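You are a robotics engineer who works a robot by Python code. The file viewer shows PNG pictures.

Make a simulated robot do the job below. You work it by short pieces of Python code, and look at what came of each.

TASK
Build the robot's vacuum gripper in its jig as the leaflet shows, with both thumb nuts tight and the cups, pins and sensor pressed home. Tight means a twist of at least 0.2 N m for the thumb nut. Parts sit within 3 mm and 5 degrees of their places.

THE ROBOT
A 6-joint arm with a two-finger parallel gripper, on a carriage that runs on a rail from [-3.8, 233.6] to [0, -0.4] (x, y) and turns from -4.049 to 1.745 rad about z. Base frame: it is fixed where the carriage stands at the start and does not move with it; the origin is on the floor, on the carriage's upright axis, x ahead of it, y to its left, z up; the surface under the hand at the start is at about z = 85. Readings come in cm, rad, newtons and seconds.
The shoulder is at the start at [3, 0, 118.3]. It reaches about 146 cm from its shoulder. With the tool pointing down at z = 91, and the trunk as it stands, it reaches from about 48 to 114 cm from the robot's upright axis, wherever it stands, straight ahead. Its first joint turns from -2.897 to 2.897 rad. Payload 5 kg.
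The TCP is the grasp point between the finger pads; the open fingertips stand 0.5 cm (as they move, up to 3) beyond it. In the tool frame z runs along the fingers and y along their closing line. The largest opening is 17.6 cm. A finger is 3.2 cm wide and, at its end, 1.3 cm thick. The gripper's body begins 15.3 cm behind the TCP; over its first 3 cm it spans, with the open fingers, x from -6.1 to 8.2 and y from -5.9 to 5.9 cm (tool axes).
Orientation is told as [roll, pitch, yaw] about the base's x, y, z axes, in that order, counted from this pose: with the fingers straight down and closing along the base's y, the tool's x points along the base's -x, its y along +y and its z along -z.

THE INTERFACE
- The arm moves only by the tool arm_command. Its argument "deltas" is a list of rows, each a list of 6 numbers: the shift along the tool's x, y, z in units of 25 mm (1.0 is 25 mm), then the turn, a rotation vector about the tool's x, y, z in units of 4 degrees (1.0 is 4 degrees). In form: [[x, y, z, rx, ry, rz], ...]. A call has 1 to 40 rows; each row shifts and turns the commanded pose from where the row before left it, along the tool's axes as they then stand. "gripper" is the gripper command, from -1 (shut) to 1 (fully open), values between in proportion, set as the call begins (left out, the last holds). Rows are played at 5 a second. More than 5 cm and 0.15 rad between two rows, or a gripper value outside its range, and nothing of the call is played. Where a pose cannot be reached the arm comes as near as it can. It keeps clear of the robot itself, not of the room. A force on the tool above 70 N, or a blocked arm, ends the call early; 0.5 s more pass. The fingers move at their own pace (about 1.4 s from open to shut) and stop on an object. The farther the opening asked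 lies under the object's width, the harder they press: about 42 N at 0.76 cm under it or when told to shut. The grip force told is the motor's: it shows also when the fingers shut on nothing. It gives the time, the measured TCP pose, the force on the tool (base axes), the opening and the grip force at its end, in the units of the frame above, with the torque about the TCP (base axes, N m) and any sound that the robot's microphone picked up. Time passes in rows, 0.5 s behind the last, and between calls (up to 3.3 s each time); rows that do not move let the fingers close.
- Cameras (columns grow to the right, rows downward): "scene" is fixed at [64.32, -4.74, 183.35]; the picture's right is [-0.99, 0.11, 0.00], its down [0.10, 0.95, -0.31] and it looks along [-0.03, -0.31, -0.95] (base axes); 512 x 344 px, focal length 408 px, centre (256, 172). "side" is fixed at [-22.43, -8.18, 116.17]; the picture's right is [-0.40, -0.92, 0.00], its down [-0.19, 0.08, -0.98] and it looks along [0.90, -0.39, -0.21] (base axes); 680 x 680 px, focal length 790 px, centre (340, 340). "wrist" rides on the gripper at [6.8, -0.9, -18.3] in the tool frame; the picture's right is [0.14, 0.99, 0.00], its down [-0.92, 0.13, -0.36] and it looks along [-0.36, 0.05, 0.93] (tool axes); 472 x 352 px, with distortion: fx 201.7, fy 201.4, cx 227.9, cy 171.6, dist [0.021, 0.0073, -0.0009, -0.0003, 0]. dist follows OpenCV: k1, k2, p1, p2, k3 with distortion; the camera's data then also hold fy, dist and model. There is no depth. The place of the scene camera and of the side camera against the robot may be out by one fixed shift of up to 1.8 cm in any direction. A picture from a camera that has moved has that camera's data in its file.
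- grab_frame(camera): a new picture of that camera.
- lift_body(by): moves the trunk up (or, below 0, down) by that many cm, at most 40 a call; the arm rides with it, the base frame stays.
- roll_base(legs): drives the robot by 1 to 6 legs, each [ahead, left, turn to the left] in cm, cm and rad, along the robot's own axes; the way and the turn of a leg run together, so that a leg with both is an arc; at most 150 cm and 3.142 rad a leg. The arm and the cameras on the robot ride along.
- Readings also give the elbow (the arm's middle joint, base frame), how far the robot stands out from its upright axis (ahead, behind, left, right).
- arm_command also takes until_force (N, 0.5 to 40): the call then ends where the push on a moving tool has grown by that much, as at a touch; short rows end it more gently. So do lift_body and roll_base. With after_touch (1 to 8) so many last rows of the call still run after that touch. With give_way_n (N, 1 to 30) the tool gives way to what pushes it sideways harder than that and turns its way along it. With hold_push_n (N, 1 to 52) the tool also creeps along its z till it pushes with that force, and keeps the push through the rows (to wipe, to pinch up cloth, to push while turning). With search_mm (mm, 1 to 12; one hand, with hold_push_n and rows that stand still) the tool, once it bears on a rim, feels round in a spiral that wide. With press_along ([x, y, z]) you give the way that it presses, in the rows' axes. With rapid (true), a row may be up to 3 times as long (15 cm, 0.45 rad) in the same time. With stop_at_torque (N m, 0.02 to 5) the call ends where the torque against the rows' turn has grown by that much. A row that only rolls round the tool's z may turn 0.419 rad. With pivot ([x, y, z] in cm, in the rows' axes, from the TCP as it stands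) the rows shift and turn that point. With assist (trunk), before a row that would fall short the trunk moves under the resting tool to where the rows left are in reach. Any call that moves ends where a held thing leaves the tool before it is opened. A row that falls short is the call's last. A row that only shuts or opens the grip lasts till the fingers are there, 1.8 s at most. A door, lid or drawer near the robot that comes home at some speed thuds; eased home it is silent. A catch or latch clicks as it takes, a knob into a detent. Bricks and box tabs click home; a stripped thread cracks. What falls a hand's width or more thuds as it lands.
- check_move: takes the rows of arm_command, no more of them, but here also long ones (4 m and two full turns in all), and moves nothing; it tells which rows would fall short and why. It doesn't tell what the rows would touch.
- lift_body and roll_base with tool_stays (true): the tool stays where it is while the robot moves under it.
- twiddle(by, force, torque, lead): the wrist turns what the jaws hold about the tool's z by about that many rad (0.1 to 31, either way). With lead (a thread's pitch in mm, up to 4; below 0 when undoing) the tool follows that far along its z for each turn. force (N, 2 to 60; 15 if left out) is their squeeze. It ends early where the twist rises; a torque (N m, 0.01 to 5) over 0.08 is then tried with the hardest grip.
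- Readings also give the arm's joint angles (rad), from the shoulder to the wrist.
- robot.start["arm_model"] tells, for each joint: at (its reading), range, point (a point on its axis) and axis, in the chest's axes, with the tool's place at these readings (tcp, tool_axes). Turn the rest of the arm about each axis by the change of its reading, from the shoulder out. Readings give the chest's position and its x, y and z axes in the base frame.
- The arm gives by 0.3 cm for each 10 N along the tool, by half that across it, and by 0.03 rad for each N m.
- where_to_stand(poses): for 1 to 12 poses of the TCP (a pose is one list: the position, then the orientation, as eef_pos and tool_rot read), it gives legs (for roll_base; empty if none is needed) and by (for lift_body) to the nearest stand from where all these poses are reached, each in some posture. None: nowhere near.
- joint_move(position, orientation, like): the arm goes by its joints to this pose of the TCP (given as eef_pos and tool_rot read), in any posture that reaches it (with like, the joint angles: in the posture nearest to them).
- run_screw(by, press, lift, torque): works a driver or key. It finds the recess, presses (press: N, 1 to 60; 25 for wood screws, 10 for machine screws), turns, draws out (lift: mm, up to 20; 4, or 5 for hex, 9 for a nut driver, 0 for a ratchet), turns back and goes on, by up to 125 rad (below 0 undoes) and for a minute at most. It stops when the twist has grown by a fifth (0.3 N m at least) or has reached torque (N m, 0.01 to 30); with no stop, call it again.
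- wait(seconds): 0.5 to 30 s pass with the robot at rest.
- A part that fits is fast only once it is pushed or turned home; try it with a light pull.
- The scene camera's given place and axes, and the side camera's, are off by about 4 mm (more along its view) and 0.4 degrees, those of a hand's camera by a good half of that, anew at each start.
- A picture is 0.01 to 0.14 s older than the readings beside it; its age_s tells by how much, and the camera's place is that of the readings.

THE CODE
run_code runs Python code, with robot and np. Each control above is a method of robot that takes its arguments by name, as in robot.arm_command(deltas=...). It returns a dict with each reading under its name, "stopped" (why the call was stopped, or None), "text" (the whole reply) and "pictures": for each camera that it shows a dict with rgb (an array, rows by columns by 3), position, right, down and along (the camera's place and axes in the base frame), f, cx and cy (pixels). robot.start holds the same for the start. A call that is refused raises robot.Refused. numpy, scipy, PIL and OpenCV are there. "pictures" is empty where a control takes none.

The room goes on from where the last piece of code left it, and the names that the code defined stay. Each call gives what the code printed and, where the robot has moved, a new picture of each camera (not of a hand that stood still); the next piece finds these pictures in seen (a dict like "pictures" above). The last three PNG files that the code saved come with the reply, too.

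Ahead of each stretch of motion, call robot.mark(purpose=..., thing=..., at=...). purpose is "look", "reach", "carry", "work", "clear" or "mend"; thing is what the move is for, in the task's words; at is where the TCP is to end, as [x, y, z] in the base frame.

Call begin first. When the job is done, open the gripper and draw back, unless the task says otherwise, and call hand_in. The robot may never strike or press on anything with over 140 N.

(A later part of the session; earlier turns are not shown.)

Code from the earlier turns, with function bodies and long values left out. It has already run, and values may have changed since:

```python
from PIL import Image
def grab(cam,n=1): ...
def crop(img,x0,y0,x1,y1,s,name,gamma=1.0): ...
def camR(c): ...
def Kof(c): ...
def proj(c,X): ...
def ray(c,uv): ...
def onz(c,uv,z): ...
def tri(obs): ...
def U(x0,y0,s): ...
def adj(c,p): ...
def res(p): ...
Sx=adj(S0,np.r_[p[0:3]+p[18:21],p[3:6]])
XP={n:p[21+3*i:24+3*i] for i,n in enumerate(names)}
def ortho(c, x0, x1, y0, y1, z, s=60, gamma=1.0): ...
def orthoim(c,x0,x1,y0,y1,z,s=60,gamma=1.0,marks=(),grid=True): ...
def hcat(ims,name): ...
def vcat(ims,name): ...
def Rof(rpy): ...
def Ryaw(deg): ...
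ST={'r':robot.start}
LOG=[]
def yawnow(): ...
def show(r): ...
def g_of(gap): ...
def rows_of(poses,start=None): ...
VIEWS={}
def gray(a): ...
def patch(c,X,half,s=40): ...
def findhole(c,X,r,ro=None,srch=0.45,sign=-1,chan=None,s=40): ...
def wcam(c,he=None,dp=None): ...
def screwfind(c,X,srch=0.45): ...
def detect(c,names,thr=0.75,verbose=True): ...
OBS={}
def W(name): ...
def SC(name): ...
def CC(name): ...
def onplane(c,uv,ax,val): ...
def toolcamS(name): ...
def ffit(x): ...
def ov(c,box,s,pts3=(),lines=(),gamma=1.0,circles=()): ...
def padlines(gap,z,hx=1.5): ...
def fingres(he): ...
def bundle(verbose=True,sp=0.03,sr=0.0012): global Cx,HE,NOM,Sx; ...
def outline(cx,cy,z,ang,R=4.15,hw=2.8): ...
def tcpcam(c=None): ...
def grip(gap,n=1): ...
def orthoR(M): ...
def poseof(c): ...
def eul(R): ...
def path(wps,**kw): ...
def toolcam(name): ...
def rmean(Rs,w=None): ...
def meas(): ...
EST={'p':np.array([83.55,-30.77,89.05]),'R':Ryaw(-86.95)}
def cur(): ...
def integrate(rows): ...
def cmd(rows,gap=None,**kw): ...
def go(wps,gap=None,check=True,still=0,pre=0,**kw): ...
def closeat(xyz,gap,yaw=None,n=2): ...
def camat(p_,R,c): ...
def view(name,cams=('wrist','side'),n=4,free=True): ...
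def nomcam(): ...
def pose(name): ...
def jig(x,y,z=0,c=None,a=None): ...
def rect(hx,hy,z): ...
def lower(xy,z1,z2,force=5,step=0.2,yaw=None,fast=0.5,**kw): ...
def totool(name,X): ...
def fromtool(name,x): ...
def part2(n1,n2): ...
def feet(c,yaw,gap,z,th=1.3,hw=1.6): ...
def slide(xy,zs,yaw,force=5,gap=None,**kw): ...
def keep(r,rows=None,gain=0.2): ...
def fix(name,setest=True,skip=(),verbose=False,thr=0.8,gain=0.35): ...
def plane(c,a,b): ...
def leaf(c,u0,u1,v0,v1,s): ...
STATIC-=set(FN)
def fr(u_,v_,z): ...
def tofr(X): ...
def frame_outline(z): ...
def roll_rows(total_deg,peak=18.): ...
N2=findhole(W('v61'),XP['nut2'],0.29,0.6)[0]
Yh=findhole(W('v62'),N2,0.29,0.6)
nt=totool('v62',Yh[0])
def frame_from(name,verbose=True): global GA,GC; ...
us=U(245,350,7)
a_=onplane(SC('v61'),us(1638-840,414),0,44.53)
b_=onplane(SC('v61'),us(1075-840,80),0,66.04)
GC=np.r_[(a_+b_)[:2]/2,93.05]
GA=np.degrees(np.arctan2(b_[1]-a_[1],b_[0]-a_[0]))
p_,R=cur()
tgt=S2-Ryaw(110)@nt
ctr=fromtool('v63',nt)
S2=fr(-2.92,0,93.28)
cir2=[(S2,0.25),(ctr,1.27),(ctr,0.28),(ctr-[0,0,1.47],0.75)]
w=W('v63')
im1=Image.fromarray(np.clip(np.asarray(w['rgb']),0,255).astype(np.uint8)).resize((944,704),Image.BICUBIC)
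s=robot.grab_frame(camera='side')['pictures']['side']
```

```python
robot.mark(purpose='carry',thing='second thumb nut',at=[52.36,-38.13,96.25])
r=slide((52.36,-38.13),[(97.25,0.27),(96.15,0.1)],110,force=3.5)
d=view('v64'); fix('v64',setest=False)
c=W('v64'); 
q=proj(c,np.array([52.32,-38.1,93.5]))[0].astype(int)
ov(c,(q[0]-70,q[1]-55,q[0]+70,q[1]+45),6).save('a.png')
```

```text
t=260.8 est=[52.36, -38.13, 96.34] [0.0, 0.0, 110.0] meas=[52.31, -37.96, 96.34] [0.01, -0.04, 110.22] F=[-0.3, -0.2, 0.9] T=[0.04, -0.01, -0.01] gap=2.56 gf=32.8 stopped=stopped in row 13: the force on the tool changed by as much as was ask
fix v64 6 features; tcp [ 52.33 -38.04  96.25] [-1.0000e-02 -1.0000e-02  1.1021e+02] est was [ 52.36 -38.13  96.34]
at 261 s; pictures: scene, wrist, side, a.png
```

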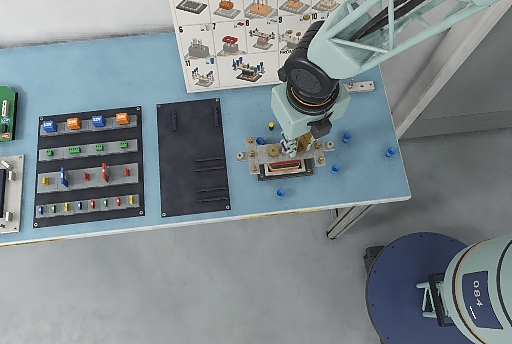

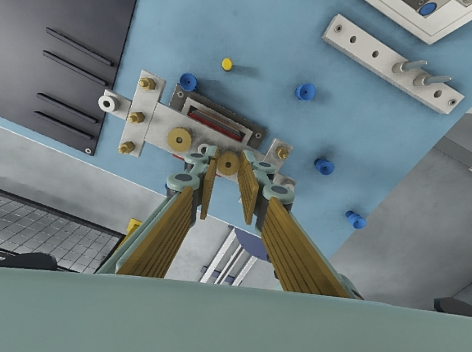

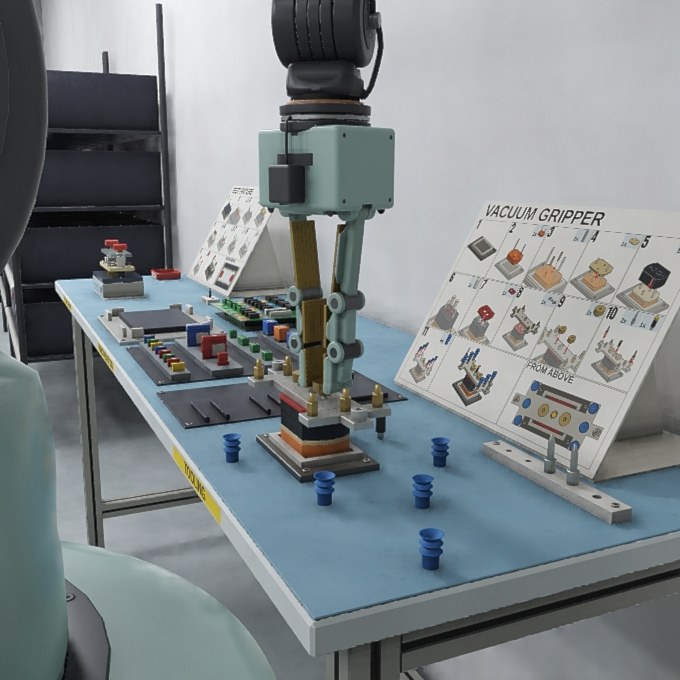

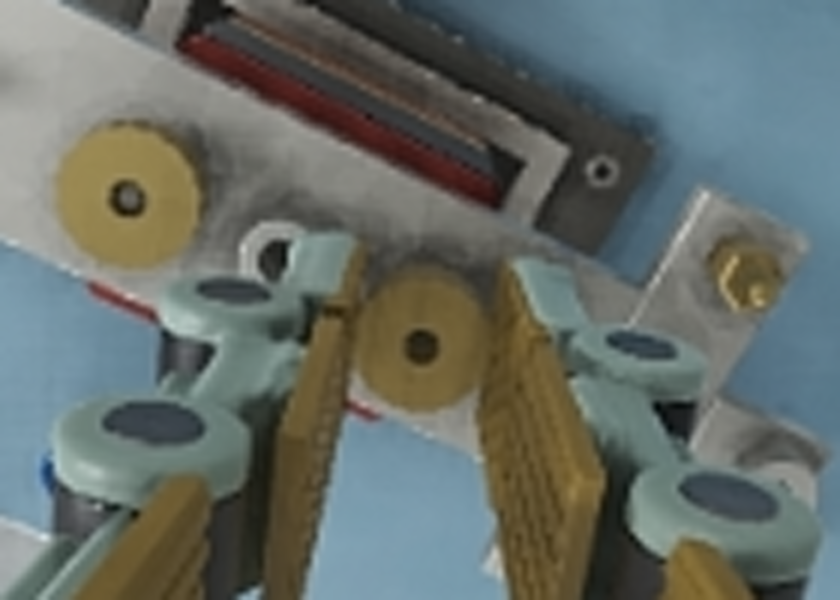

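```python
robot.mark(purpose='work',thing='second thumb nut',at=[52.35,-38.12,96.25])
rows=roll_rows(290); 
for k in range(3): rows[k][2]=0.07/2.5/3
print(robot.check_move(deltas=rows)['text'][:200])
r=cmd(rows,stop_at_torque=0.15); ST['yaw']=-180.
print(r["joints allow a turn about the tool's z of"])
d=view('v65'); fix('v65',setest=False)
c=W('v65'); 
q=proj(c,np.array([52.32,-38.1,93.5]))[0].astype(int)
ov(c,(q[0]-70,q[1]-55,q[0]+70,q[1]+45),6).save('a.png')
```

```text
every row is in reach
t=264.9 est=[52.36, -38.13, 96.27] [0.0, 0.0, 180.0] meas=[52.29, -38.03, 96.22] [-0.08, -0.11, 179.98] F=[-2.3, 3.2, -1.9] T=[0.18, 0.05, 0.04] gap=2.56 gf=32.8 stopped=None
[0.524, -5.411]
fix v65 3 features; tcp [ 52.38 -38.07  96.21] [-6.0000e-02 -1.0000e-02 -1.7998e+02] est was [ 52.36 -38.13  96.27]
at 265 s; pictures: scene, wrist, side, a.png
```

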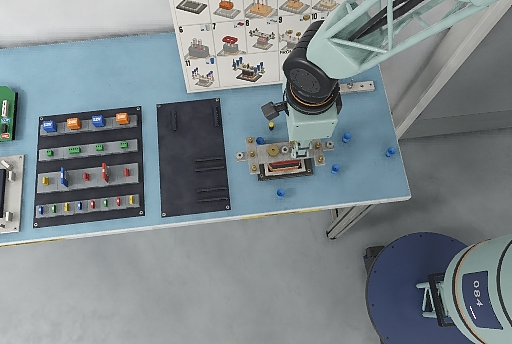

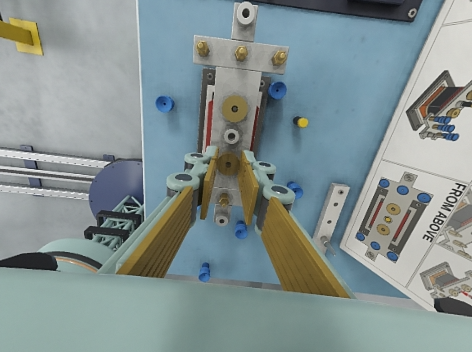

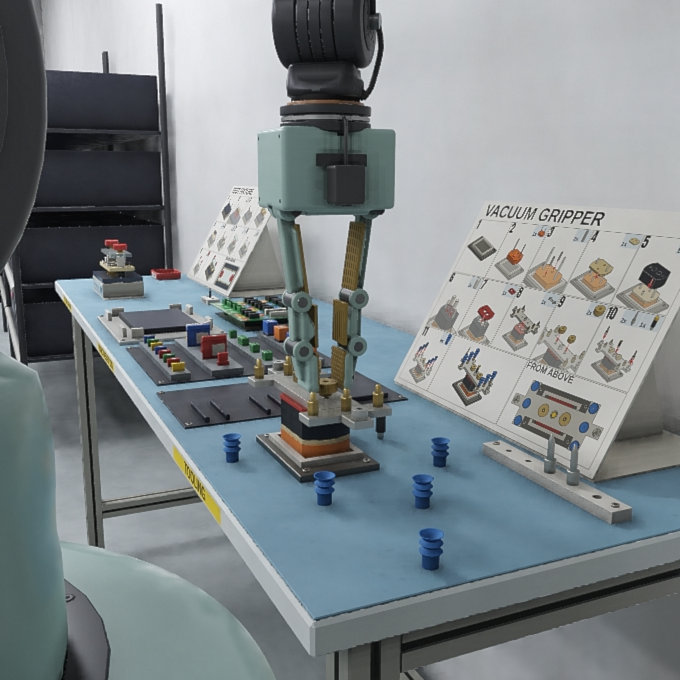

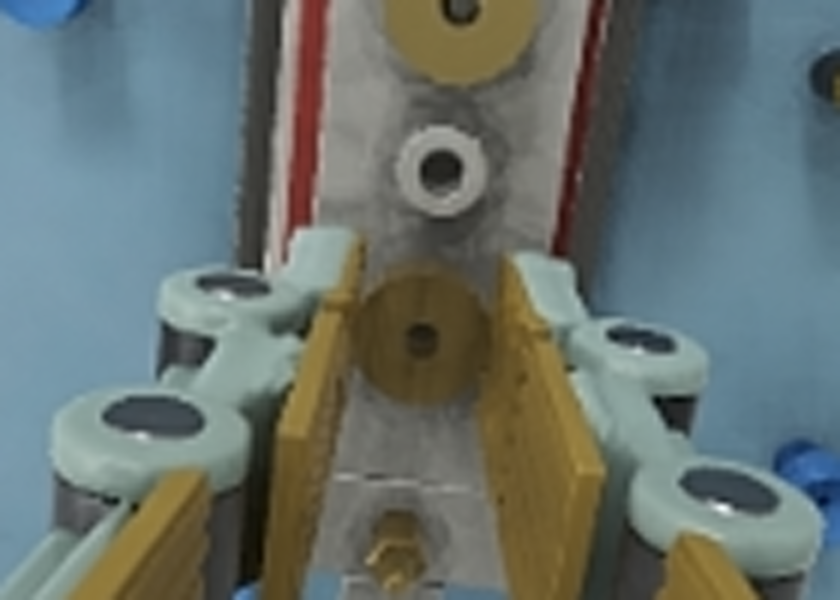

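```python
r=robot.twiddle(by=28,force=18,torque=0.3,lead=0.1)
ST['turned']=True; keep(r); ST['turned']=False; ST['yaw']=eul(cur()[1])[2]
print(r['text'][:900])
d=view('v66'); fix('v66',setest=False)
c=W('v66'); 
q=proj(c,np.array([52.32,-38.1,93.5]))[0].astype(int)
ov(c,(q[0]-70,q[1]-55,q[0]+70,q[1]+45),6).save('a.png')
```

```text
t=329.0 est=[52.29, -37.92, 96.27] [-0.2, -0.64, 168.51] meas=[52.29, -37.92, 96.27] [-0.2, -0.64, 168.51] F=[-0.1, -0.4, -0.6] T=[0.0, -0.01, 0.05] gap=3.81 gf=0.1 stopped=None
     {'mean force': [0.08, 0.09, -0.08], 'fingers rolled': 10.315, 'strokes': 9}
time: 329.0
eef_pos: [52.33, -38.06, 96.29]
tool_rot: [-0.004, -0.011, 2.94]
wrist_force: [-0.1, -0.4, -0.6]
mean force: [0.08, 0.09, -0.08]
ft_torque: [0.0, -0.01, 0.05]
finger_gap: 3.81
gripper_force: 0.1
joint angles: [0.656, 0.572, 0.0, 2.14, -0.003, 0.44, 2.688]
elbow: [33.85, -23.65, 170.36]
trunk travel left (down, up): [-15.0, 20.0]
robot x, y, heading: [0.35, -0.04, -0.006]
stands out: [61.3, 24.7, 256.8, 45.2]
chest position: [0.07, 0.03, 118.29]
chest axes: [[1.0, 0.0, 0.0], [0.0, 1.0, 0.0], [0.0, 0.0, 1.0]]
fingers rolled: 10.315
strokes: 9
fix v66 4 features; tcp [ 52.36 -37.97  96.27] [ -0.18  -0.61 168.58] est was [ 52.29 -37.92  96.27]
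at 329 s; pictures: scene, wrist, side, a.png
```

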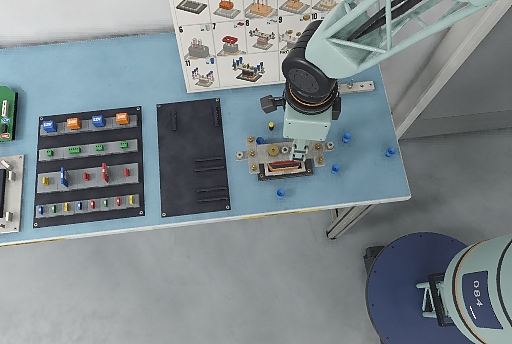

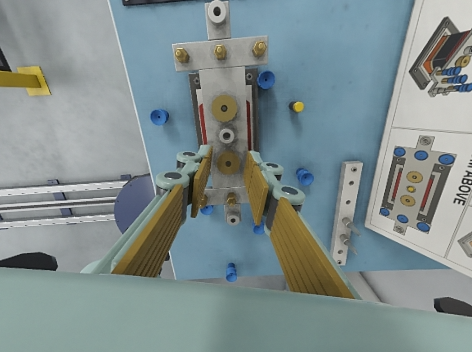

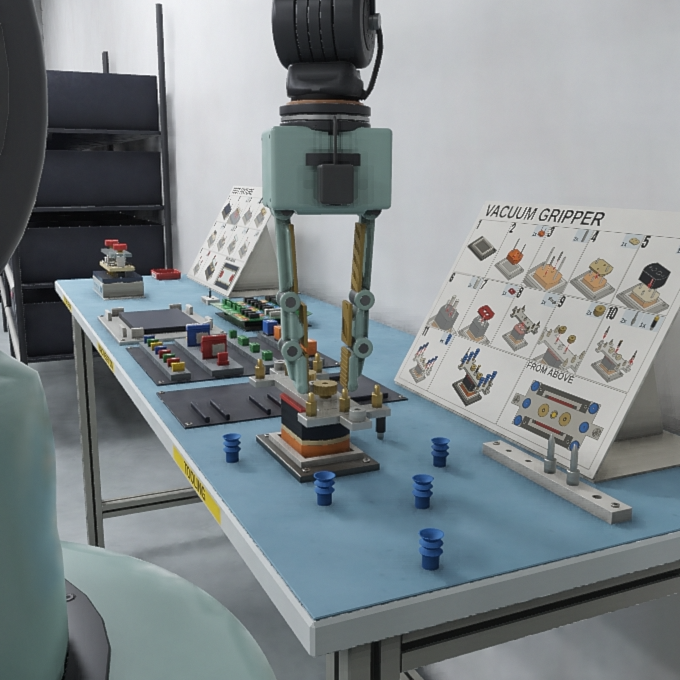

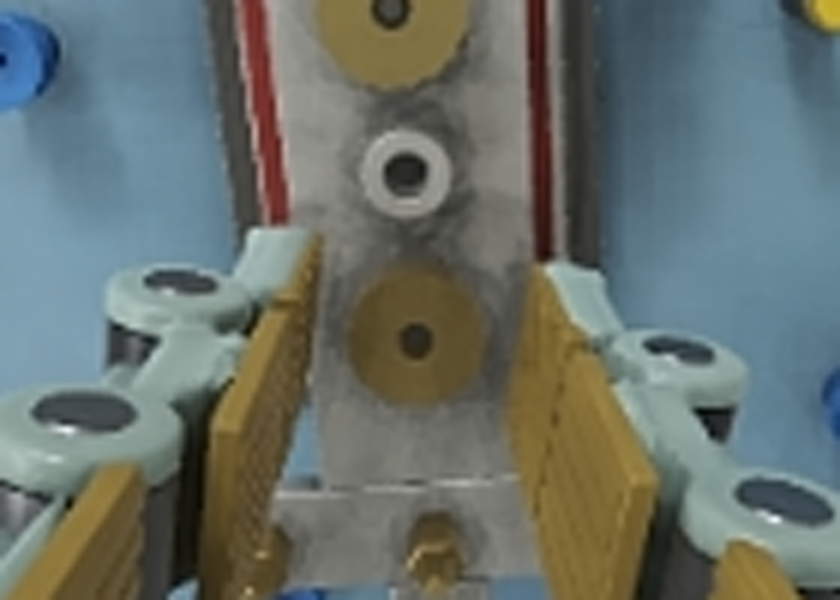

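```python
c=W('v66')
for nm,X in(('near',np.array([52.32,-38.05,93.68])),('far',np.array([58.1,-37.9,93.52]))):
    print(nm,findhole(c,X,1.27,1.5,srch=0.5,sign=1,chan=lambda A:A[...,0]-A[...,2]), findhole(c,X,0.28,0.6,srch=0.5))
print(findhole(c,np.array([55.2,-38,93.05]),0.33,0.6))
frame_from('v66')
print(ST['r'].keys())
```

```text
near (array([ 52.32634653, -37.9676751 ,  93.68      ]), array([227.87721279, 162.96838242]), 0.8484827876091003) (array([ 52.28397419, -37.96511252,  93.68      ]), array([227.87689691, 163.33304705]), 0.8974797129631042)
far (array([ 58.08516091, -37.89261687,  93.52      ]), array([223.69331068, 108.06728221]), 0.8767204880714417) (array([ 58.10158895, -37.89794295,  93.52      ]), array([223.73543044, 107.89143077]), 0.8034289479255676)
(array([ 55.25662052, -37.94888146,  93.05      ]), array([226.10349127, 135.29682638]), 0.861985445022583)
g_p1 [ 66.01  -37.807  93.05 ] 0.98
g_p2 [ 44.399 -38.095  93.05 ] 0.96
frame [ 55.205 -37.951  93.05 ] 0.76
dict_keys(['stopped', 'text', 'time', 'eef_pos', 'tool_rot', 'wrist_force', 'mean force', 'ft_torque', 'finger_gap', 'gripper_force', 'joint angles', 'elbow', 'trunk travel left (down, up)', 'robot x, y, heading', 'stands out', 'chest position', 'chest axes', 'fingers rolled', 'strokes', 'pictures'])
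at 329 s; pictures: none, as the robot has not moved
```

```python
ST['yaw']=-191.5
EST['p']=(EST['p']+pose('v66')[0])/2
r=go([(52.32,-37.99,96.25,-30)],gap=3.35)
r=robot.twiddle(by=16,force=18,torque=0.3,lead=0.1)
ST['turned']=True; keep(r); ST['turned']=False; ST['yaw']=eul(cur()[1])[2]
print(r['stopped'], r.get("joints allow a turn about the tool's z of"), r['joint angles'])
d=view('v67'); fix('v67',setest=False)
c=W('v67'); 
q=proj(c,np.array([52.32,-38.1,93.5]))[0].astype(int)
ov(c,(q[0]-70,q[1]-75,q[0]+70,q[1]+45),6).save('a.png')
s=SC('v67'); q=proj(s,np.array([55.2,-38,92.5]))[0].astype(int)
ov(s,(q[0]-80,q[1]-50,q[0]+80,q[1]+50),6).save('b.png')
```

```text
t=334.7 est=[52.32, -37.98, 96.25] [-0.01, -0.03, -29.98] meas=[52.34, -37.93, 96.23] [-0.05, -0.17, -29.88] F=[0.9, 0.1, 0.4] T=[-0.02, -0.01, 0.01] gap=3.28 gf=0.1 stopped=None
t=378.9 est=[52.34, -37.93, 96.18] [-0.27, -0.36, -45.8] meas=[52.34, -37.93, 96.18] [-0.27, -0.36, -45.8] F=[-0.4, -0.1, -0.1] T=[0.02, 0.01, 0.01] gap=3.8 gf=0.1 stopped=the twist at the wrist rose to the torque asked for
     {'mean force': [0.05, -0.09, 0.05], 'fingers rolled': 10.193, 'strokes': 6}
the twist at the wrist rose to the torque asked for None [0.654, 0.567, 0.0, 2.152, -0.014, 0.417, 0.157]
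fix v67 4 features; tcp [ 52.34 -37.92  96.21] [ -0.26  -0.37 -45.81] est was [ 52.34 -37.93  96.18]
at 379 s; pictures: scene, wrist, side, a.png, b.png
```

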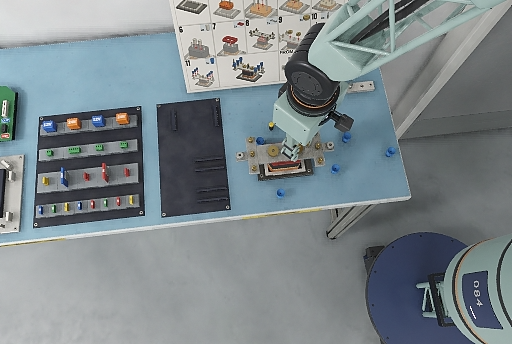

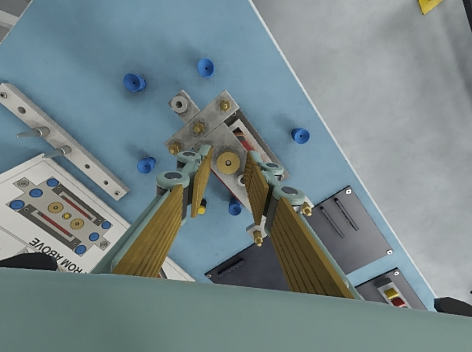

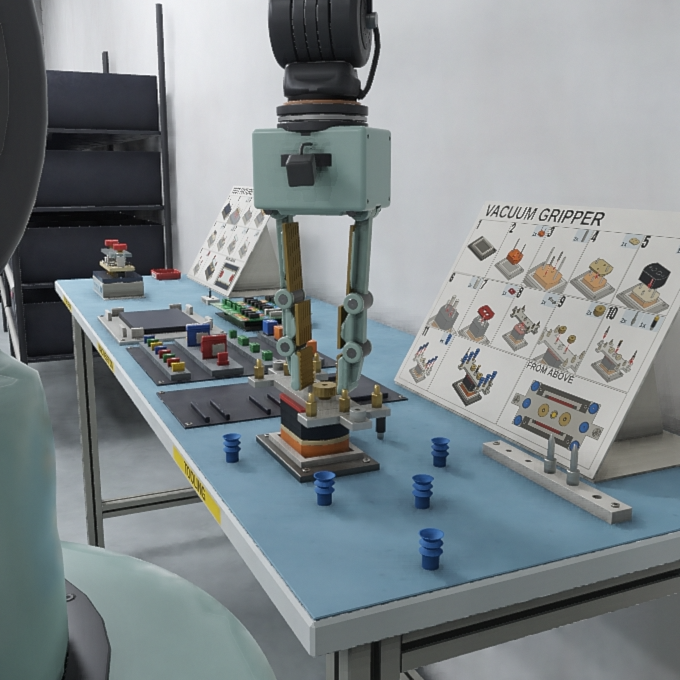

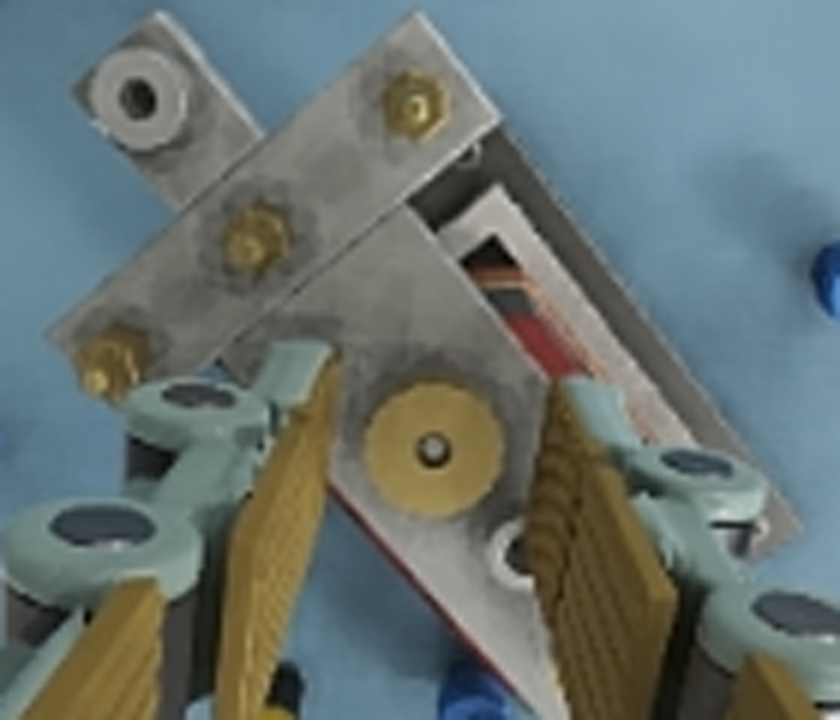

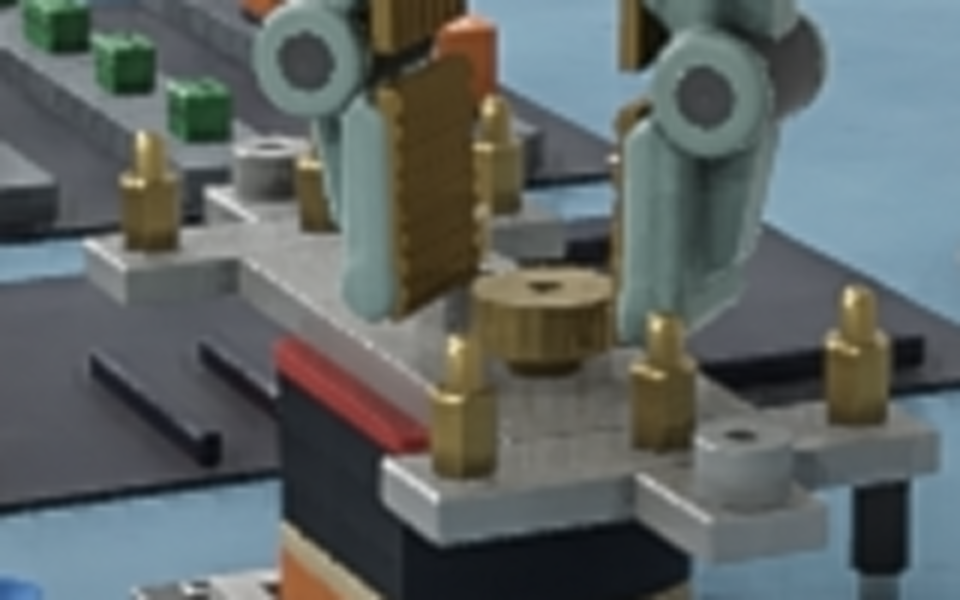

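```python
s=SC('v67')
ov(s,(575,300,665,400),9).save('a.png')
q=proj(s,np.array([37,-56.8,87.5]))[0].astype(int)
ov(s,(q[0]-50,q[1]-45,q[0]+50,q[1]+45),10,pts3=[XP['pin1'],XP['pin2']] if 'pin1' in XP else []).save('b.png')
print(XP.keys())
ov(s,(400,320,530,420),8).save('c.png')
```

```text
dict_keys(['cream_h1', 'cream_h2', 'cream_d1', 'cream_d2', 'red_h1', 'red_h2', 'red_b1', 'red_b2', 'blk_h1', 'blk_h2', 'blk_b1', 'blk_b2', 'fr_h1', 'fr_h2', 'fr_c', 'fr_p1', 'fr_p2', 'nut1', 'nut2', 'sensor', 'jig_s1', 'jig_s2', 'jig_s3', 'strip_s1', 'strip_h1', 'strip_s2', 'strip_h5', 'mat_s1', 'or_d1', 'or_d2', 'or_t1', 'or_t2', 'filt1', 'filt2', 'dow1', 'dow2', 'cupA', 'cupB', 'cupC', 'cupD', 'cupE', 'cupF', 'pin1', 'pin2', 'rim_in1', 'rim_in2', 'rim_in3', 'rim_in4', 'leaf_bl', 'leaf_br', 'jig_s4', 'mat2_s1', 'mat2_s2', 'b_d1', 'b_d2', 'k_b1', 'k_b2', 'g_p2', 'g_c', 'n1', 'n2', 'n3', 'n4', 'n6', 'st2', 'st1', 'g_p1'])
at 379 s; pictures: a.png, b.png, c.png
```

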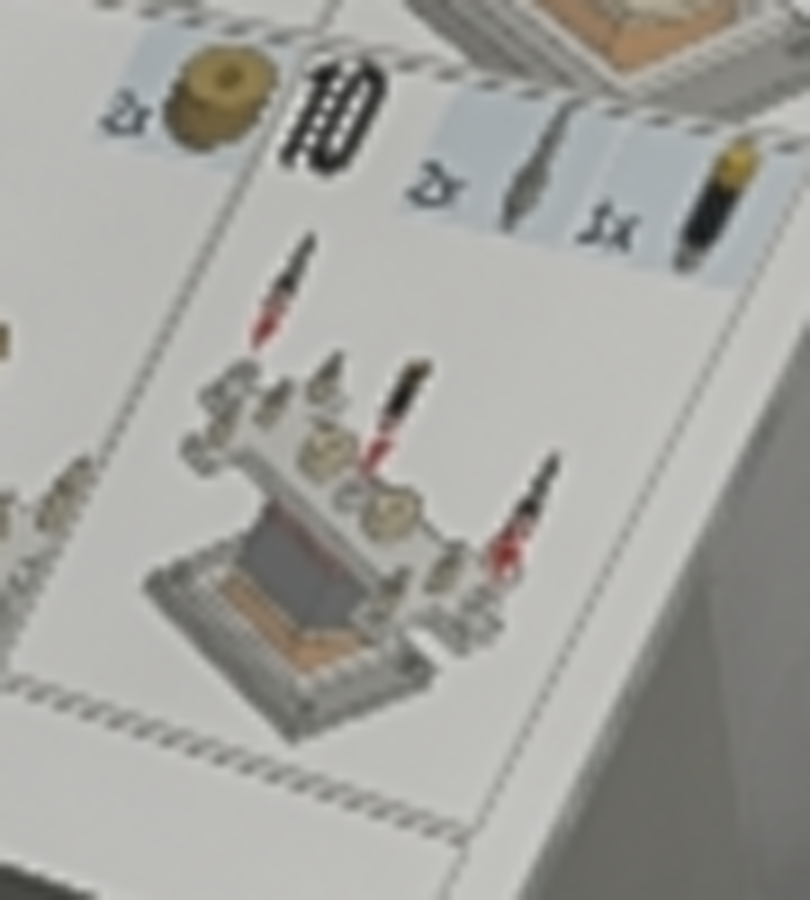

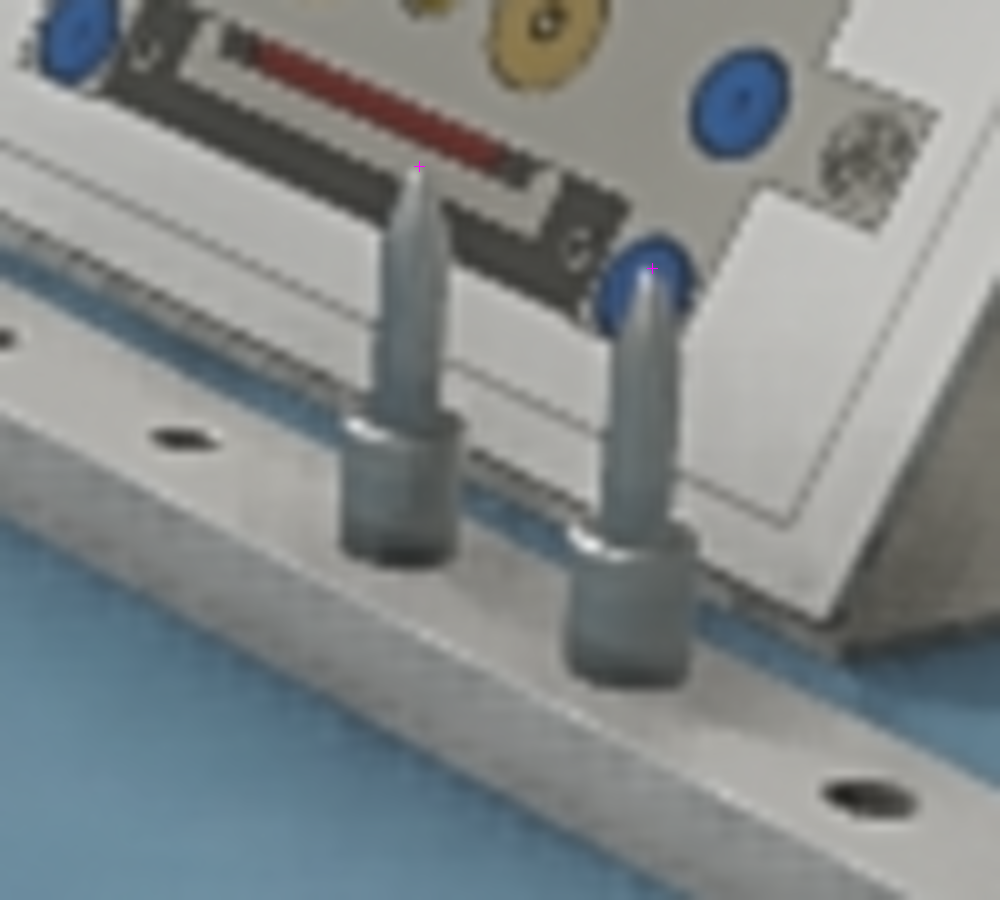

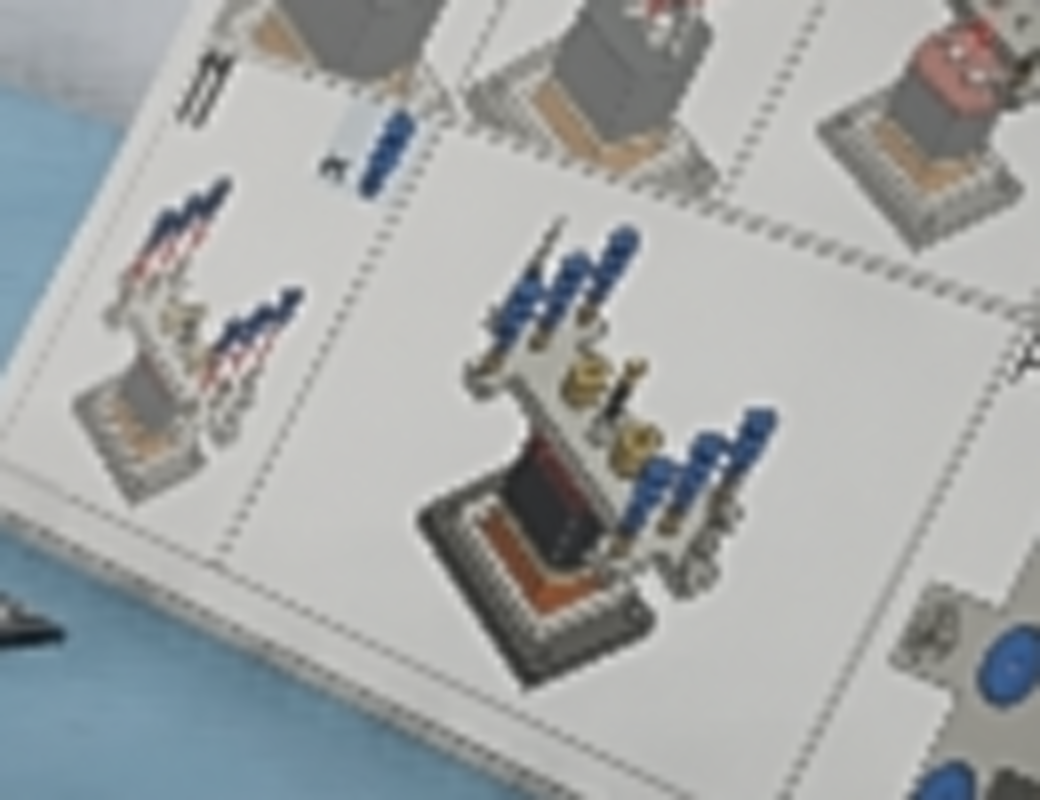

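```python
s=SC('v67')
def circ(X,zr): return [(np.array([X[0],X[1],z]),r_) for z,r_ in zr]
q=proj(s,np.array([37,-56.8,87.5]))[0].astype(int)
zr=[(86.0,0.58),(87.3,0.58),(87.3,0.32),(89.2,0.32)]
ov(s,(q[0]-30,q[1]-35,q[0]+30,q[1]+30),14,circles=circ(XP['pin1'],zr)+circ(XP['pin2'],zr)).save('a.png')
for nm in('Sx',):
    q=proj(Sx,XP['sensor']-[0,0,1.6])[0].astype(int)
zr=[(84.8,0.35),(85.6,0.35),(85.6,0.5),(87.7,0.5),(87.7,0.55),(88.2,0.55)]
im=ov(Sx,(q[0]-20,q[1]-25,q[0]+20,q[1]+25),16,circles=circ(XP['sensor'],zr)); im2=ov(Sx,(q[0]-20,q[1]-25,q[0]+20,q[1]+25),16)
hcat([im,im2],'b.png')
print(XP['pin1'],XP['pin2'],XP['sensor'])
```

```text
[ 38.61147958 -56.73580569  90.00754849] [ 35.21079292 -56.79395512  90.04310135] [ 57.34161834 -47.07494537  88.20235033]
at 379 s; pictures: a.png, b.png
```

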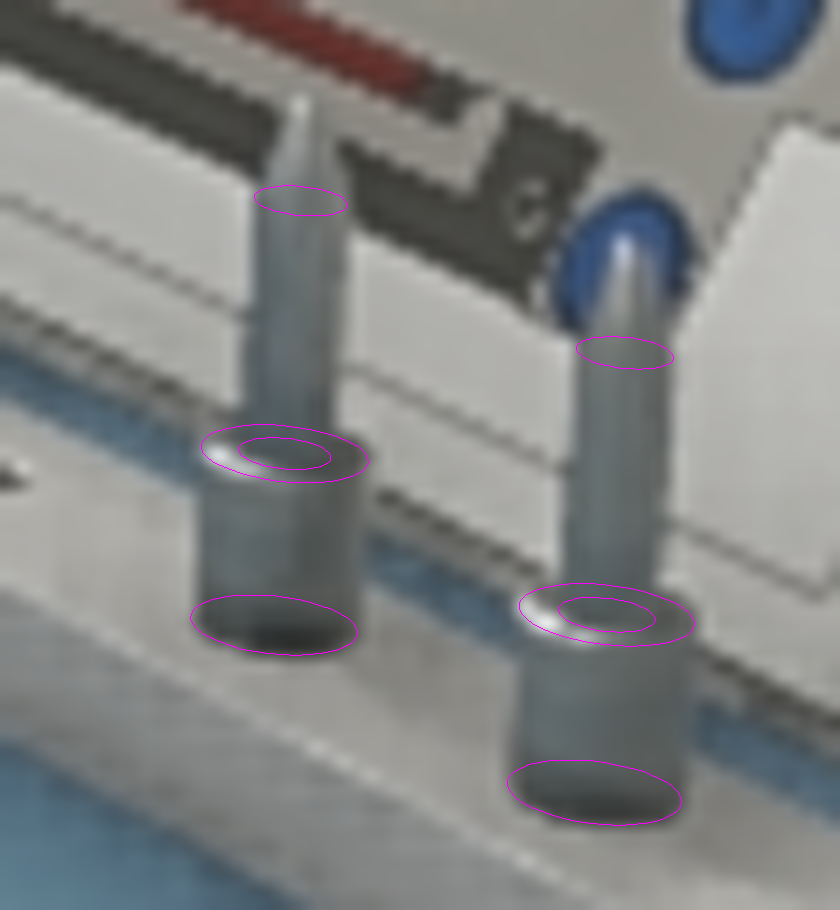

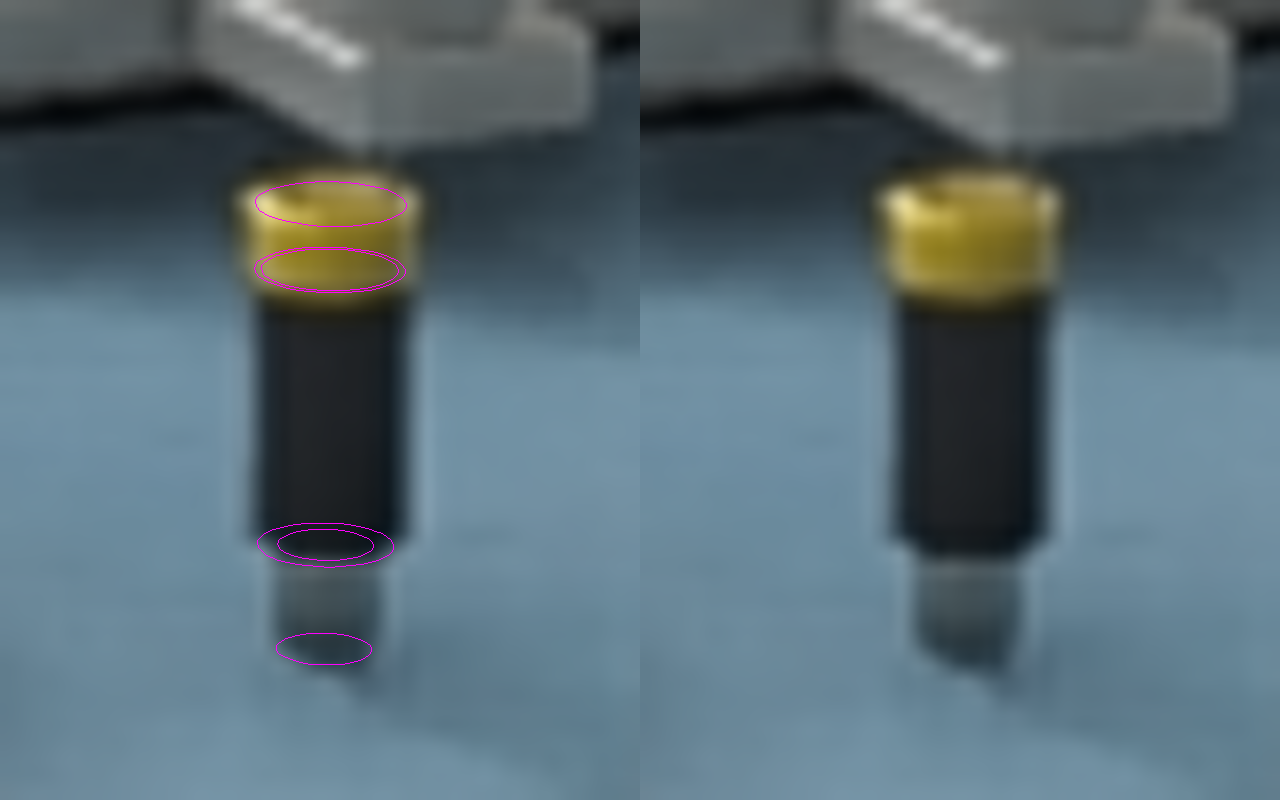

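```python
EST['p']=(EST['p']+pose('v67')[0])/2
P=XP['pin1']
robot.mark(purpose='clear',thing='second thumb nut',at=[52.3,-38.0,98.8])
robot.mark(purpose='reach',thing='first locating pin',at=[float(P[0]),float(P[1]),90.55])
r=go([(52.3,-38.0,99.0,-45),(47,-46,98.8,-25),(P[0],P[1],95.5,0),(P[0],P[1],92.6,0)],gap=3.2)
d=view('v68'); fix('v68')
c=W('v68'); q=proj(c,np.array([P[0],P[1],88]))[0].astype(int)
zr=[(86.0,0.58),(87.3,0.58),(87.3,0.32),(89.2,0.32)]
ov(c,(q[0]-50,q[1]-60,q[0]+50,q[1]+40),9,circles=circ(XP['pin1'],zr)+circ(XP['pin2'],zr),pts3=[XP['pin1'],XP['pin2']]).save('a.png')
s=SC('v68'); q=proj(s,np.array([37,-56.8,88.5]))[0].astype(int)
ov(s,(q[0]-50,q[1]-55,q[0]+50,q[1]+40),9).save('b.png')
print(XP['pin1'],XP['pin2'])
```

```text
t=381.6 est=[38.58, -56.75, 92.64] [0.07, 0.03, -0.05] meas=[38.45, -56.79, 92.82] [0.33, 0.14, -0.26] F=[-0.2, -0.7, -1.4] T=[0.01, 0.02, 0.01] gap=3.23 gf=0.0 stopped=None
fix v68 5 features; tcp [ 38.49 -56.74  92.8 ] [ 0.25  0.07 -0.18] est was [ 38.58 -56.75  92.64]
[ 38.61322719 -56.73545663  90.0068537 ] [ 35.21272399 -56.79387314  90.04234272]
at 382 s; pictures: scene, wrist, side, a.png, b.png
```

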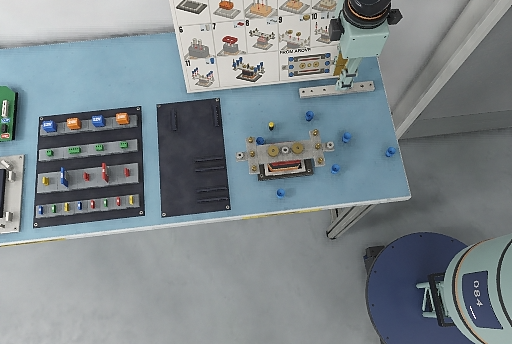

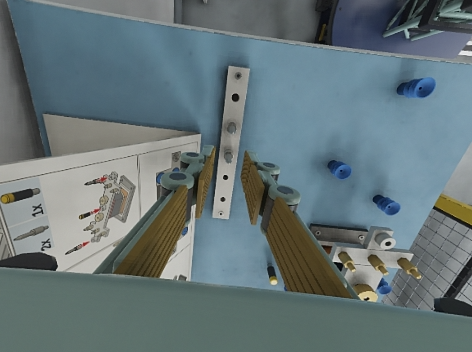

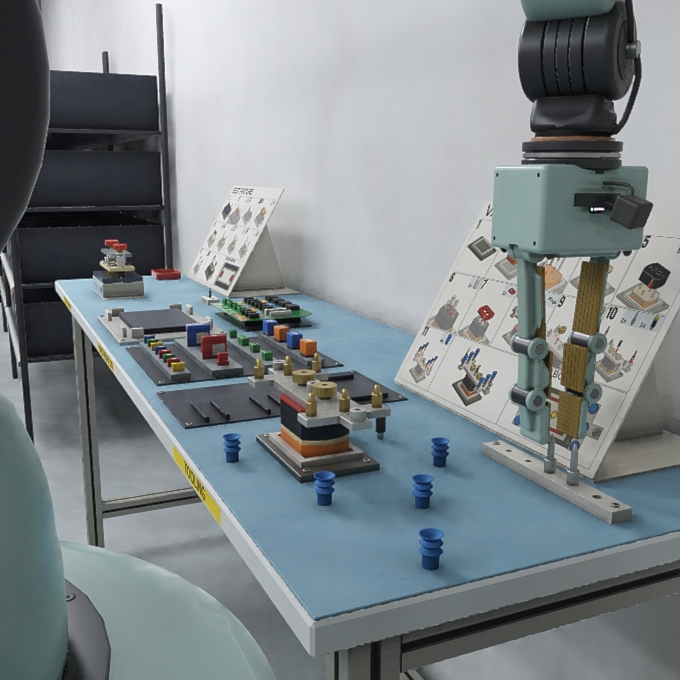

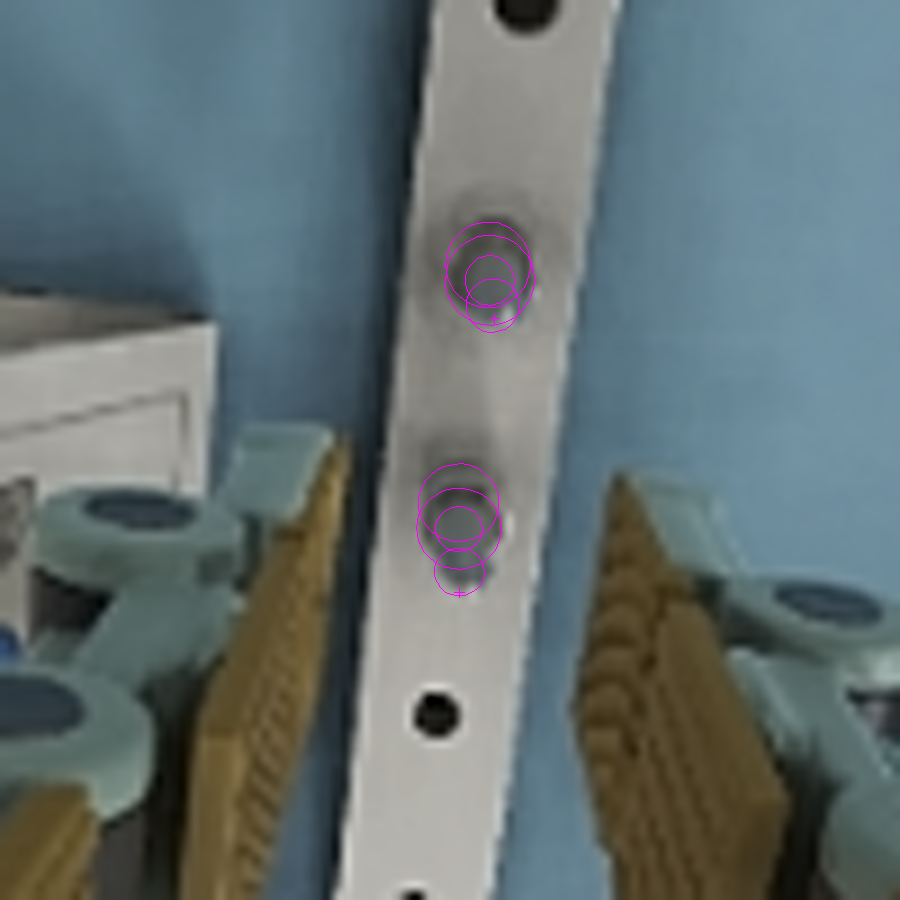

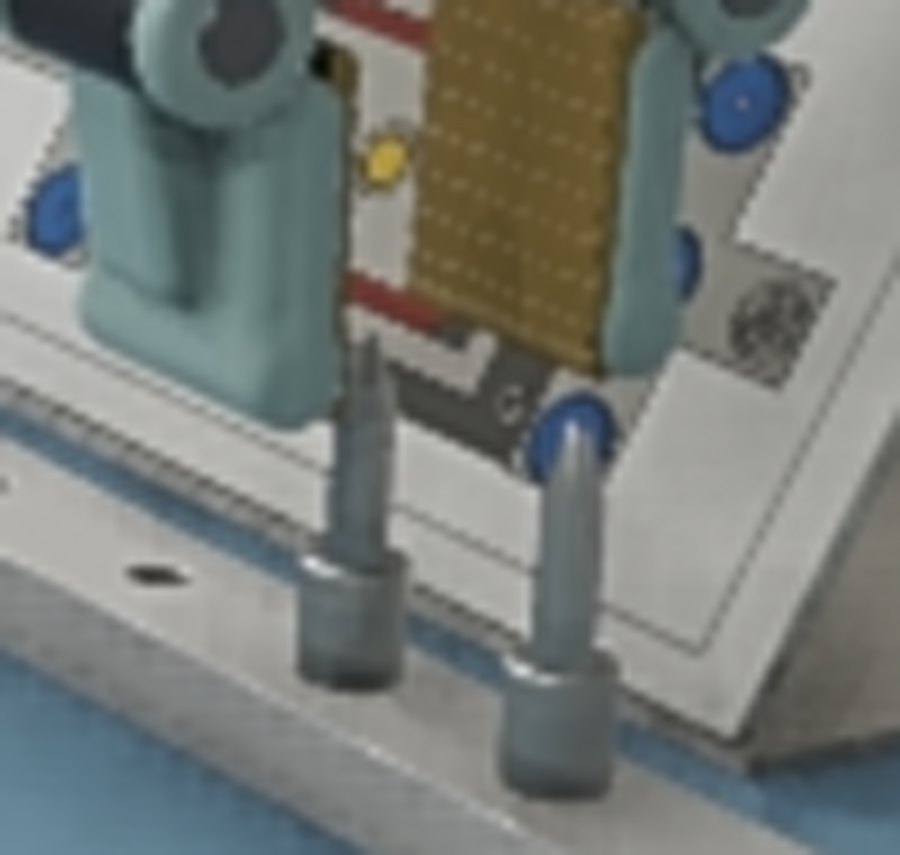

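```python
P=XP['pin1']
r=go([(P[0],P[1],90.5,0)],gap=1.9)
r=closeat([P[0],P[1],None],0)
d=view('v69'); fix('v69')
c=W('v69'); q=proj(c,np.array([P[0],P[1],88]))[0].astype(int)
zr=[(86.0,0.58),(87.3,0.58),(87.3,0.32),(89.2,0.32)]
ov(c,(q[0]-50,q[1]-60,q[0]+50,q[1]+40),9,circles=circ(XP['pin2'],zr),pts3=[XP['pin1'],XP['pin2']]).save('a.png')
s=SC('v69'); q=proj(s,np.array([37,-56.8,88.5]))[0].astype(int)
ov(s,(q[0]-50,q[1]-55,q[0]+50,q[1]+40),9).save('b.png')
pt=totool('v69',XP['pin1']); print('pin point in tool',pt)
```

```text
t=382.7 est=[38.6, -56.73, 90.53] [0.05, 0.02, -0.04] meas=[38.53, -56.73, 90.67] [0.23, 0.1, -0.19] F=[0.3, -0.5, 0.0] T=[-0.02, -0.05, -0.02] gap=1.89 gf=0.1 stopped=None
t=383.8 est=[38.63, -56.72, 90.52] [0.08, 0.04, -0.08] meas=[38.71, -56.65, 90.47] [0.21, 0.11, -0.23] F=[-0.4, 0.0, 0.6] T=[0.01, 0.01, 0.02] gap=0.66 gf=41.0 stopped=None
     {'mean force': [-0.08, 0.21, 0.18]}
fix v69 2 features; tcp [ 38.66 -56.66  90.49] [ 0.15  0.08 -0.14] est was [ 38.63 -56.72  90.52]
pin point in tool [ 0.04141119 -0.08095005  0.48635506]
at 384 s; pictures: scene, wrist, side, a.png, b.png
```

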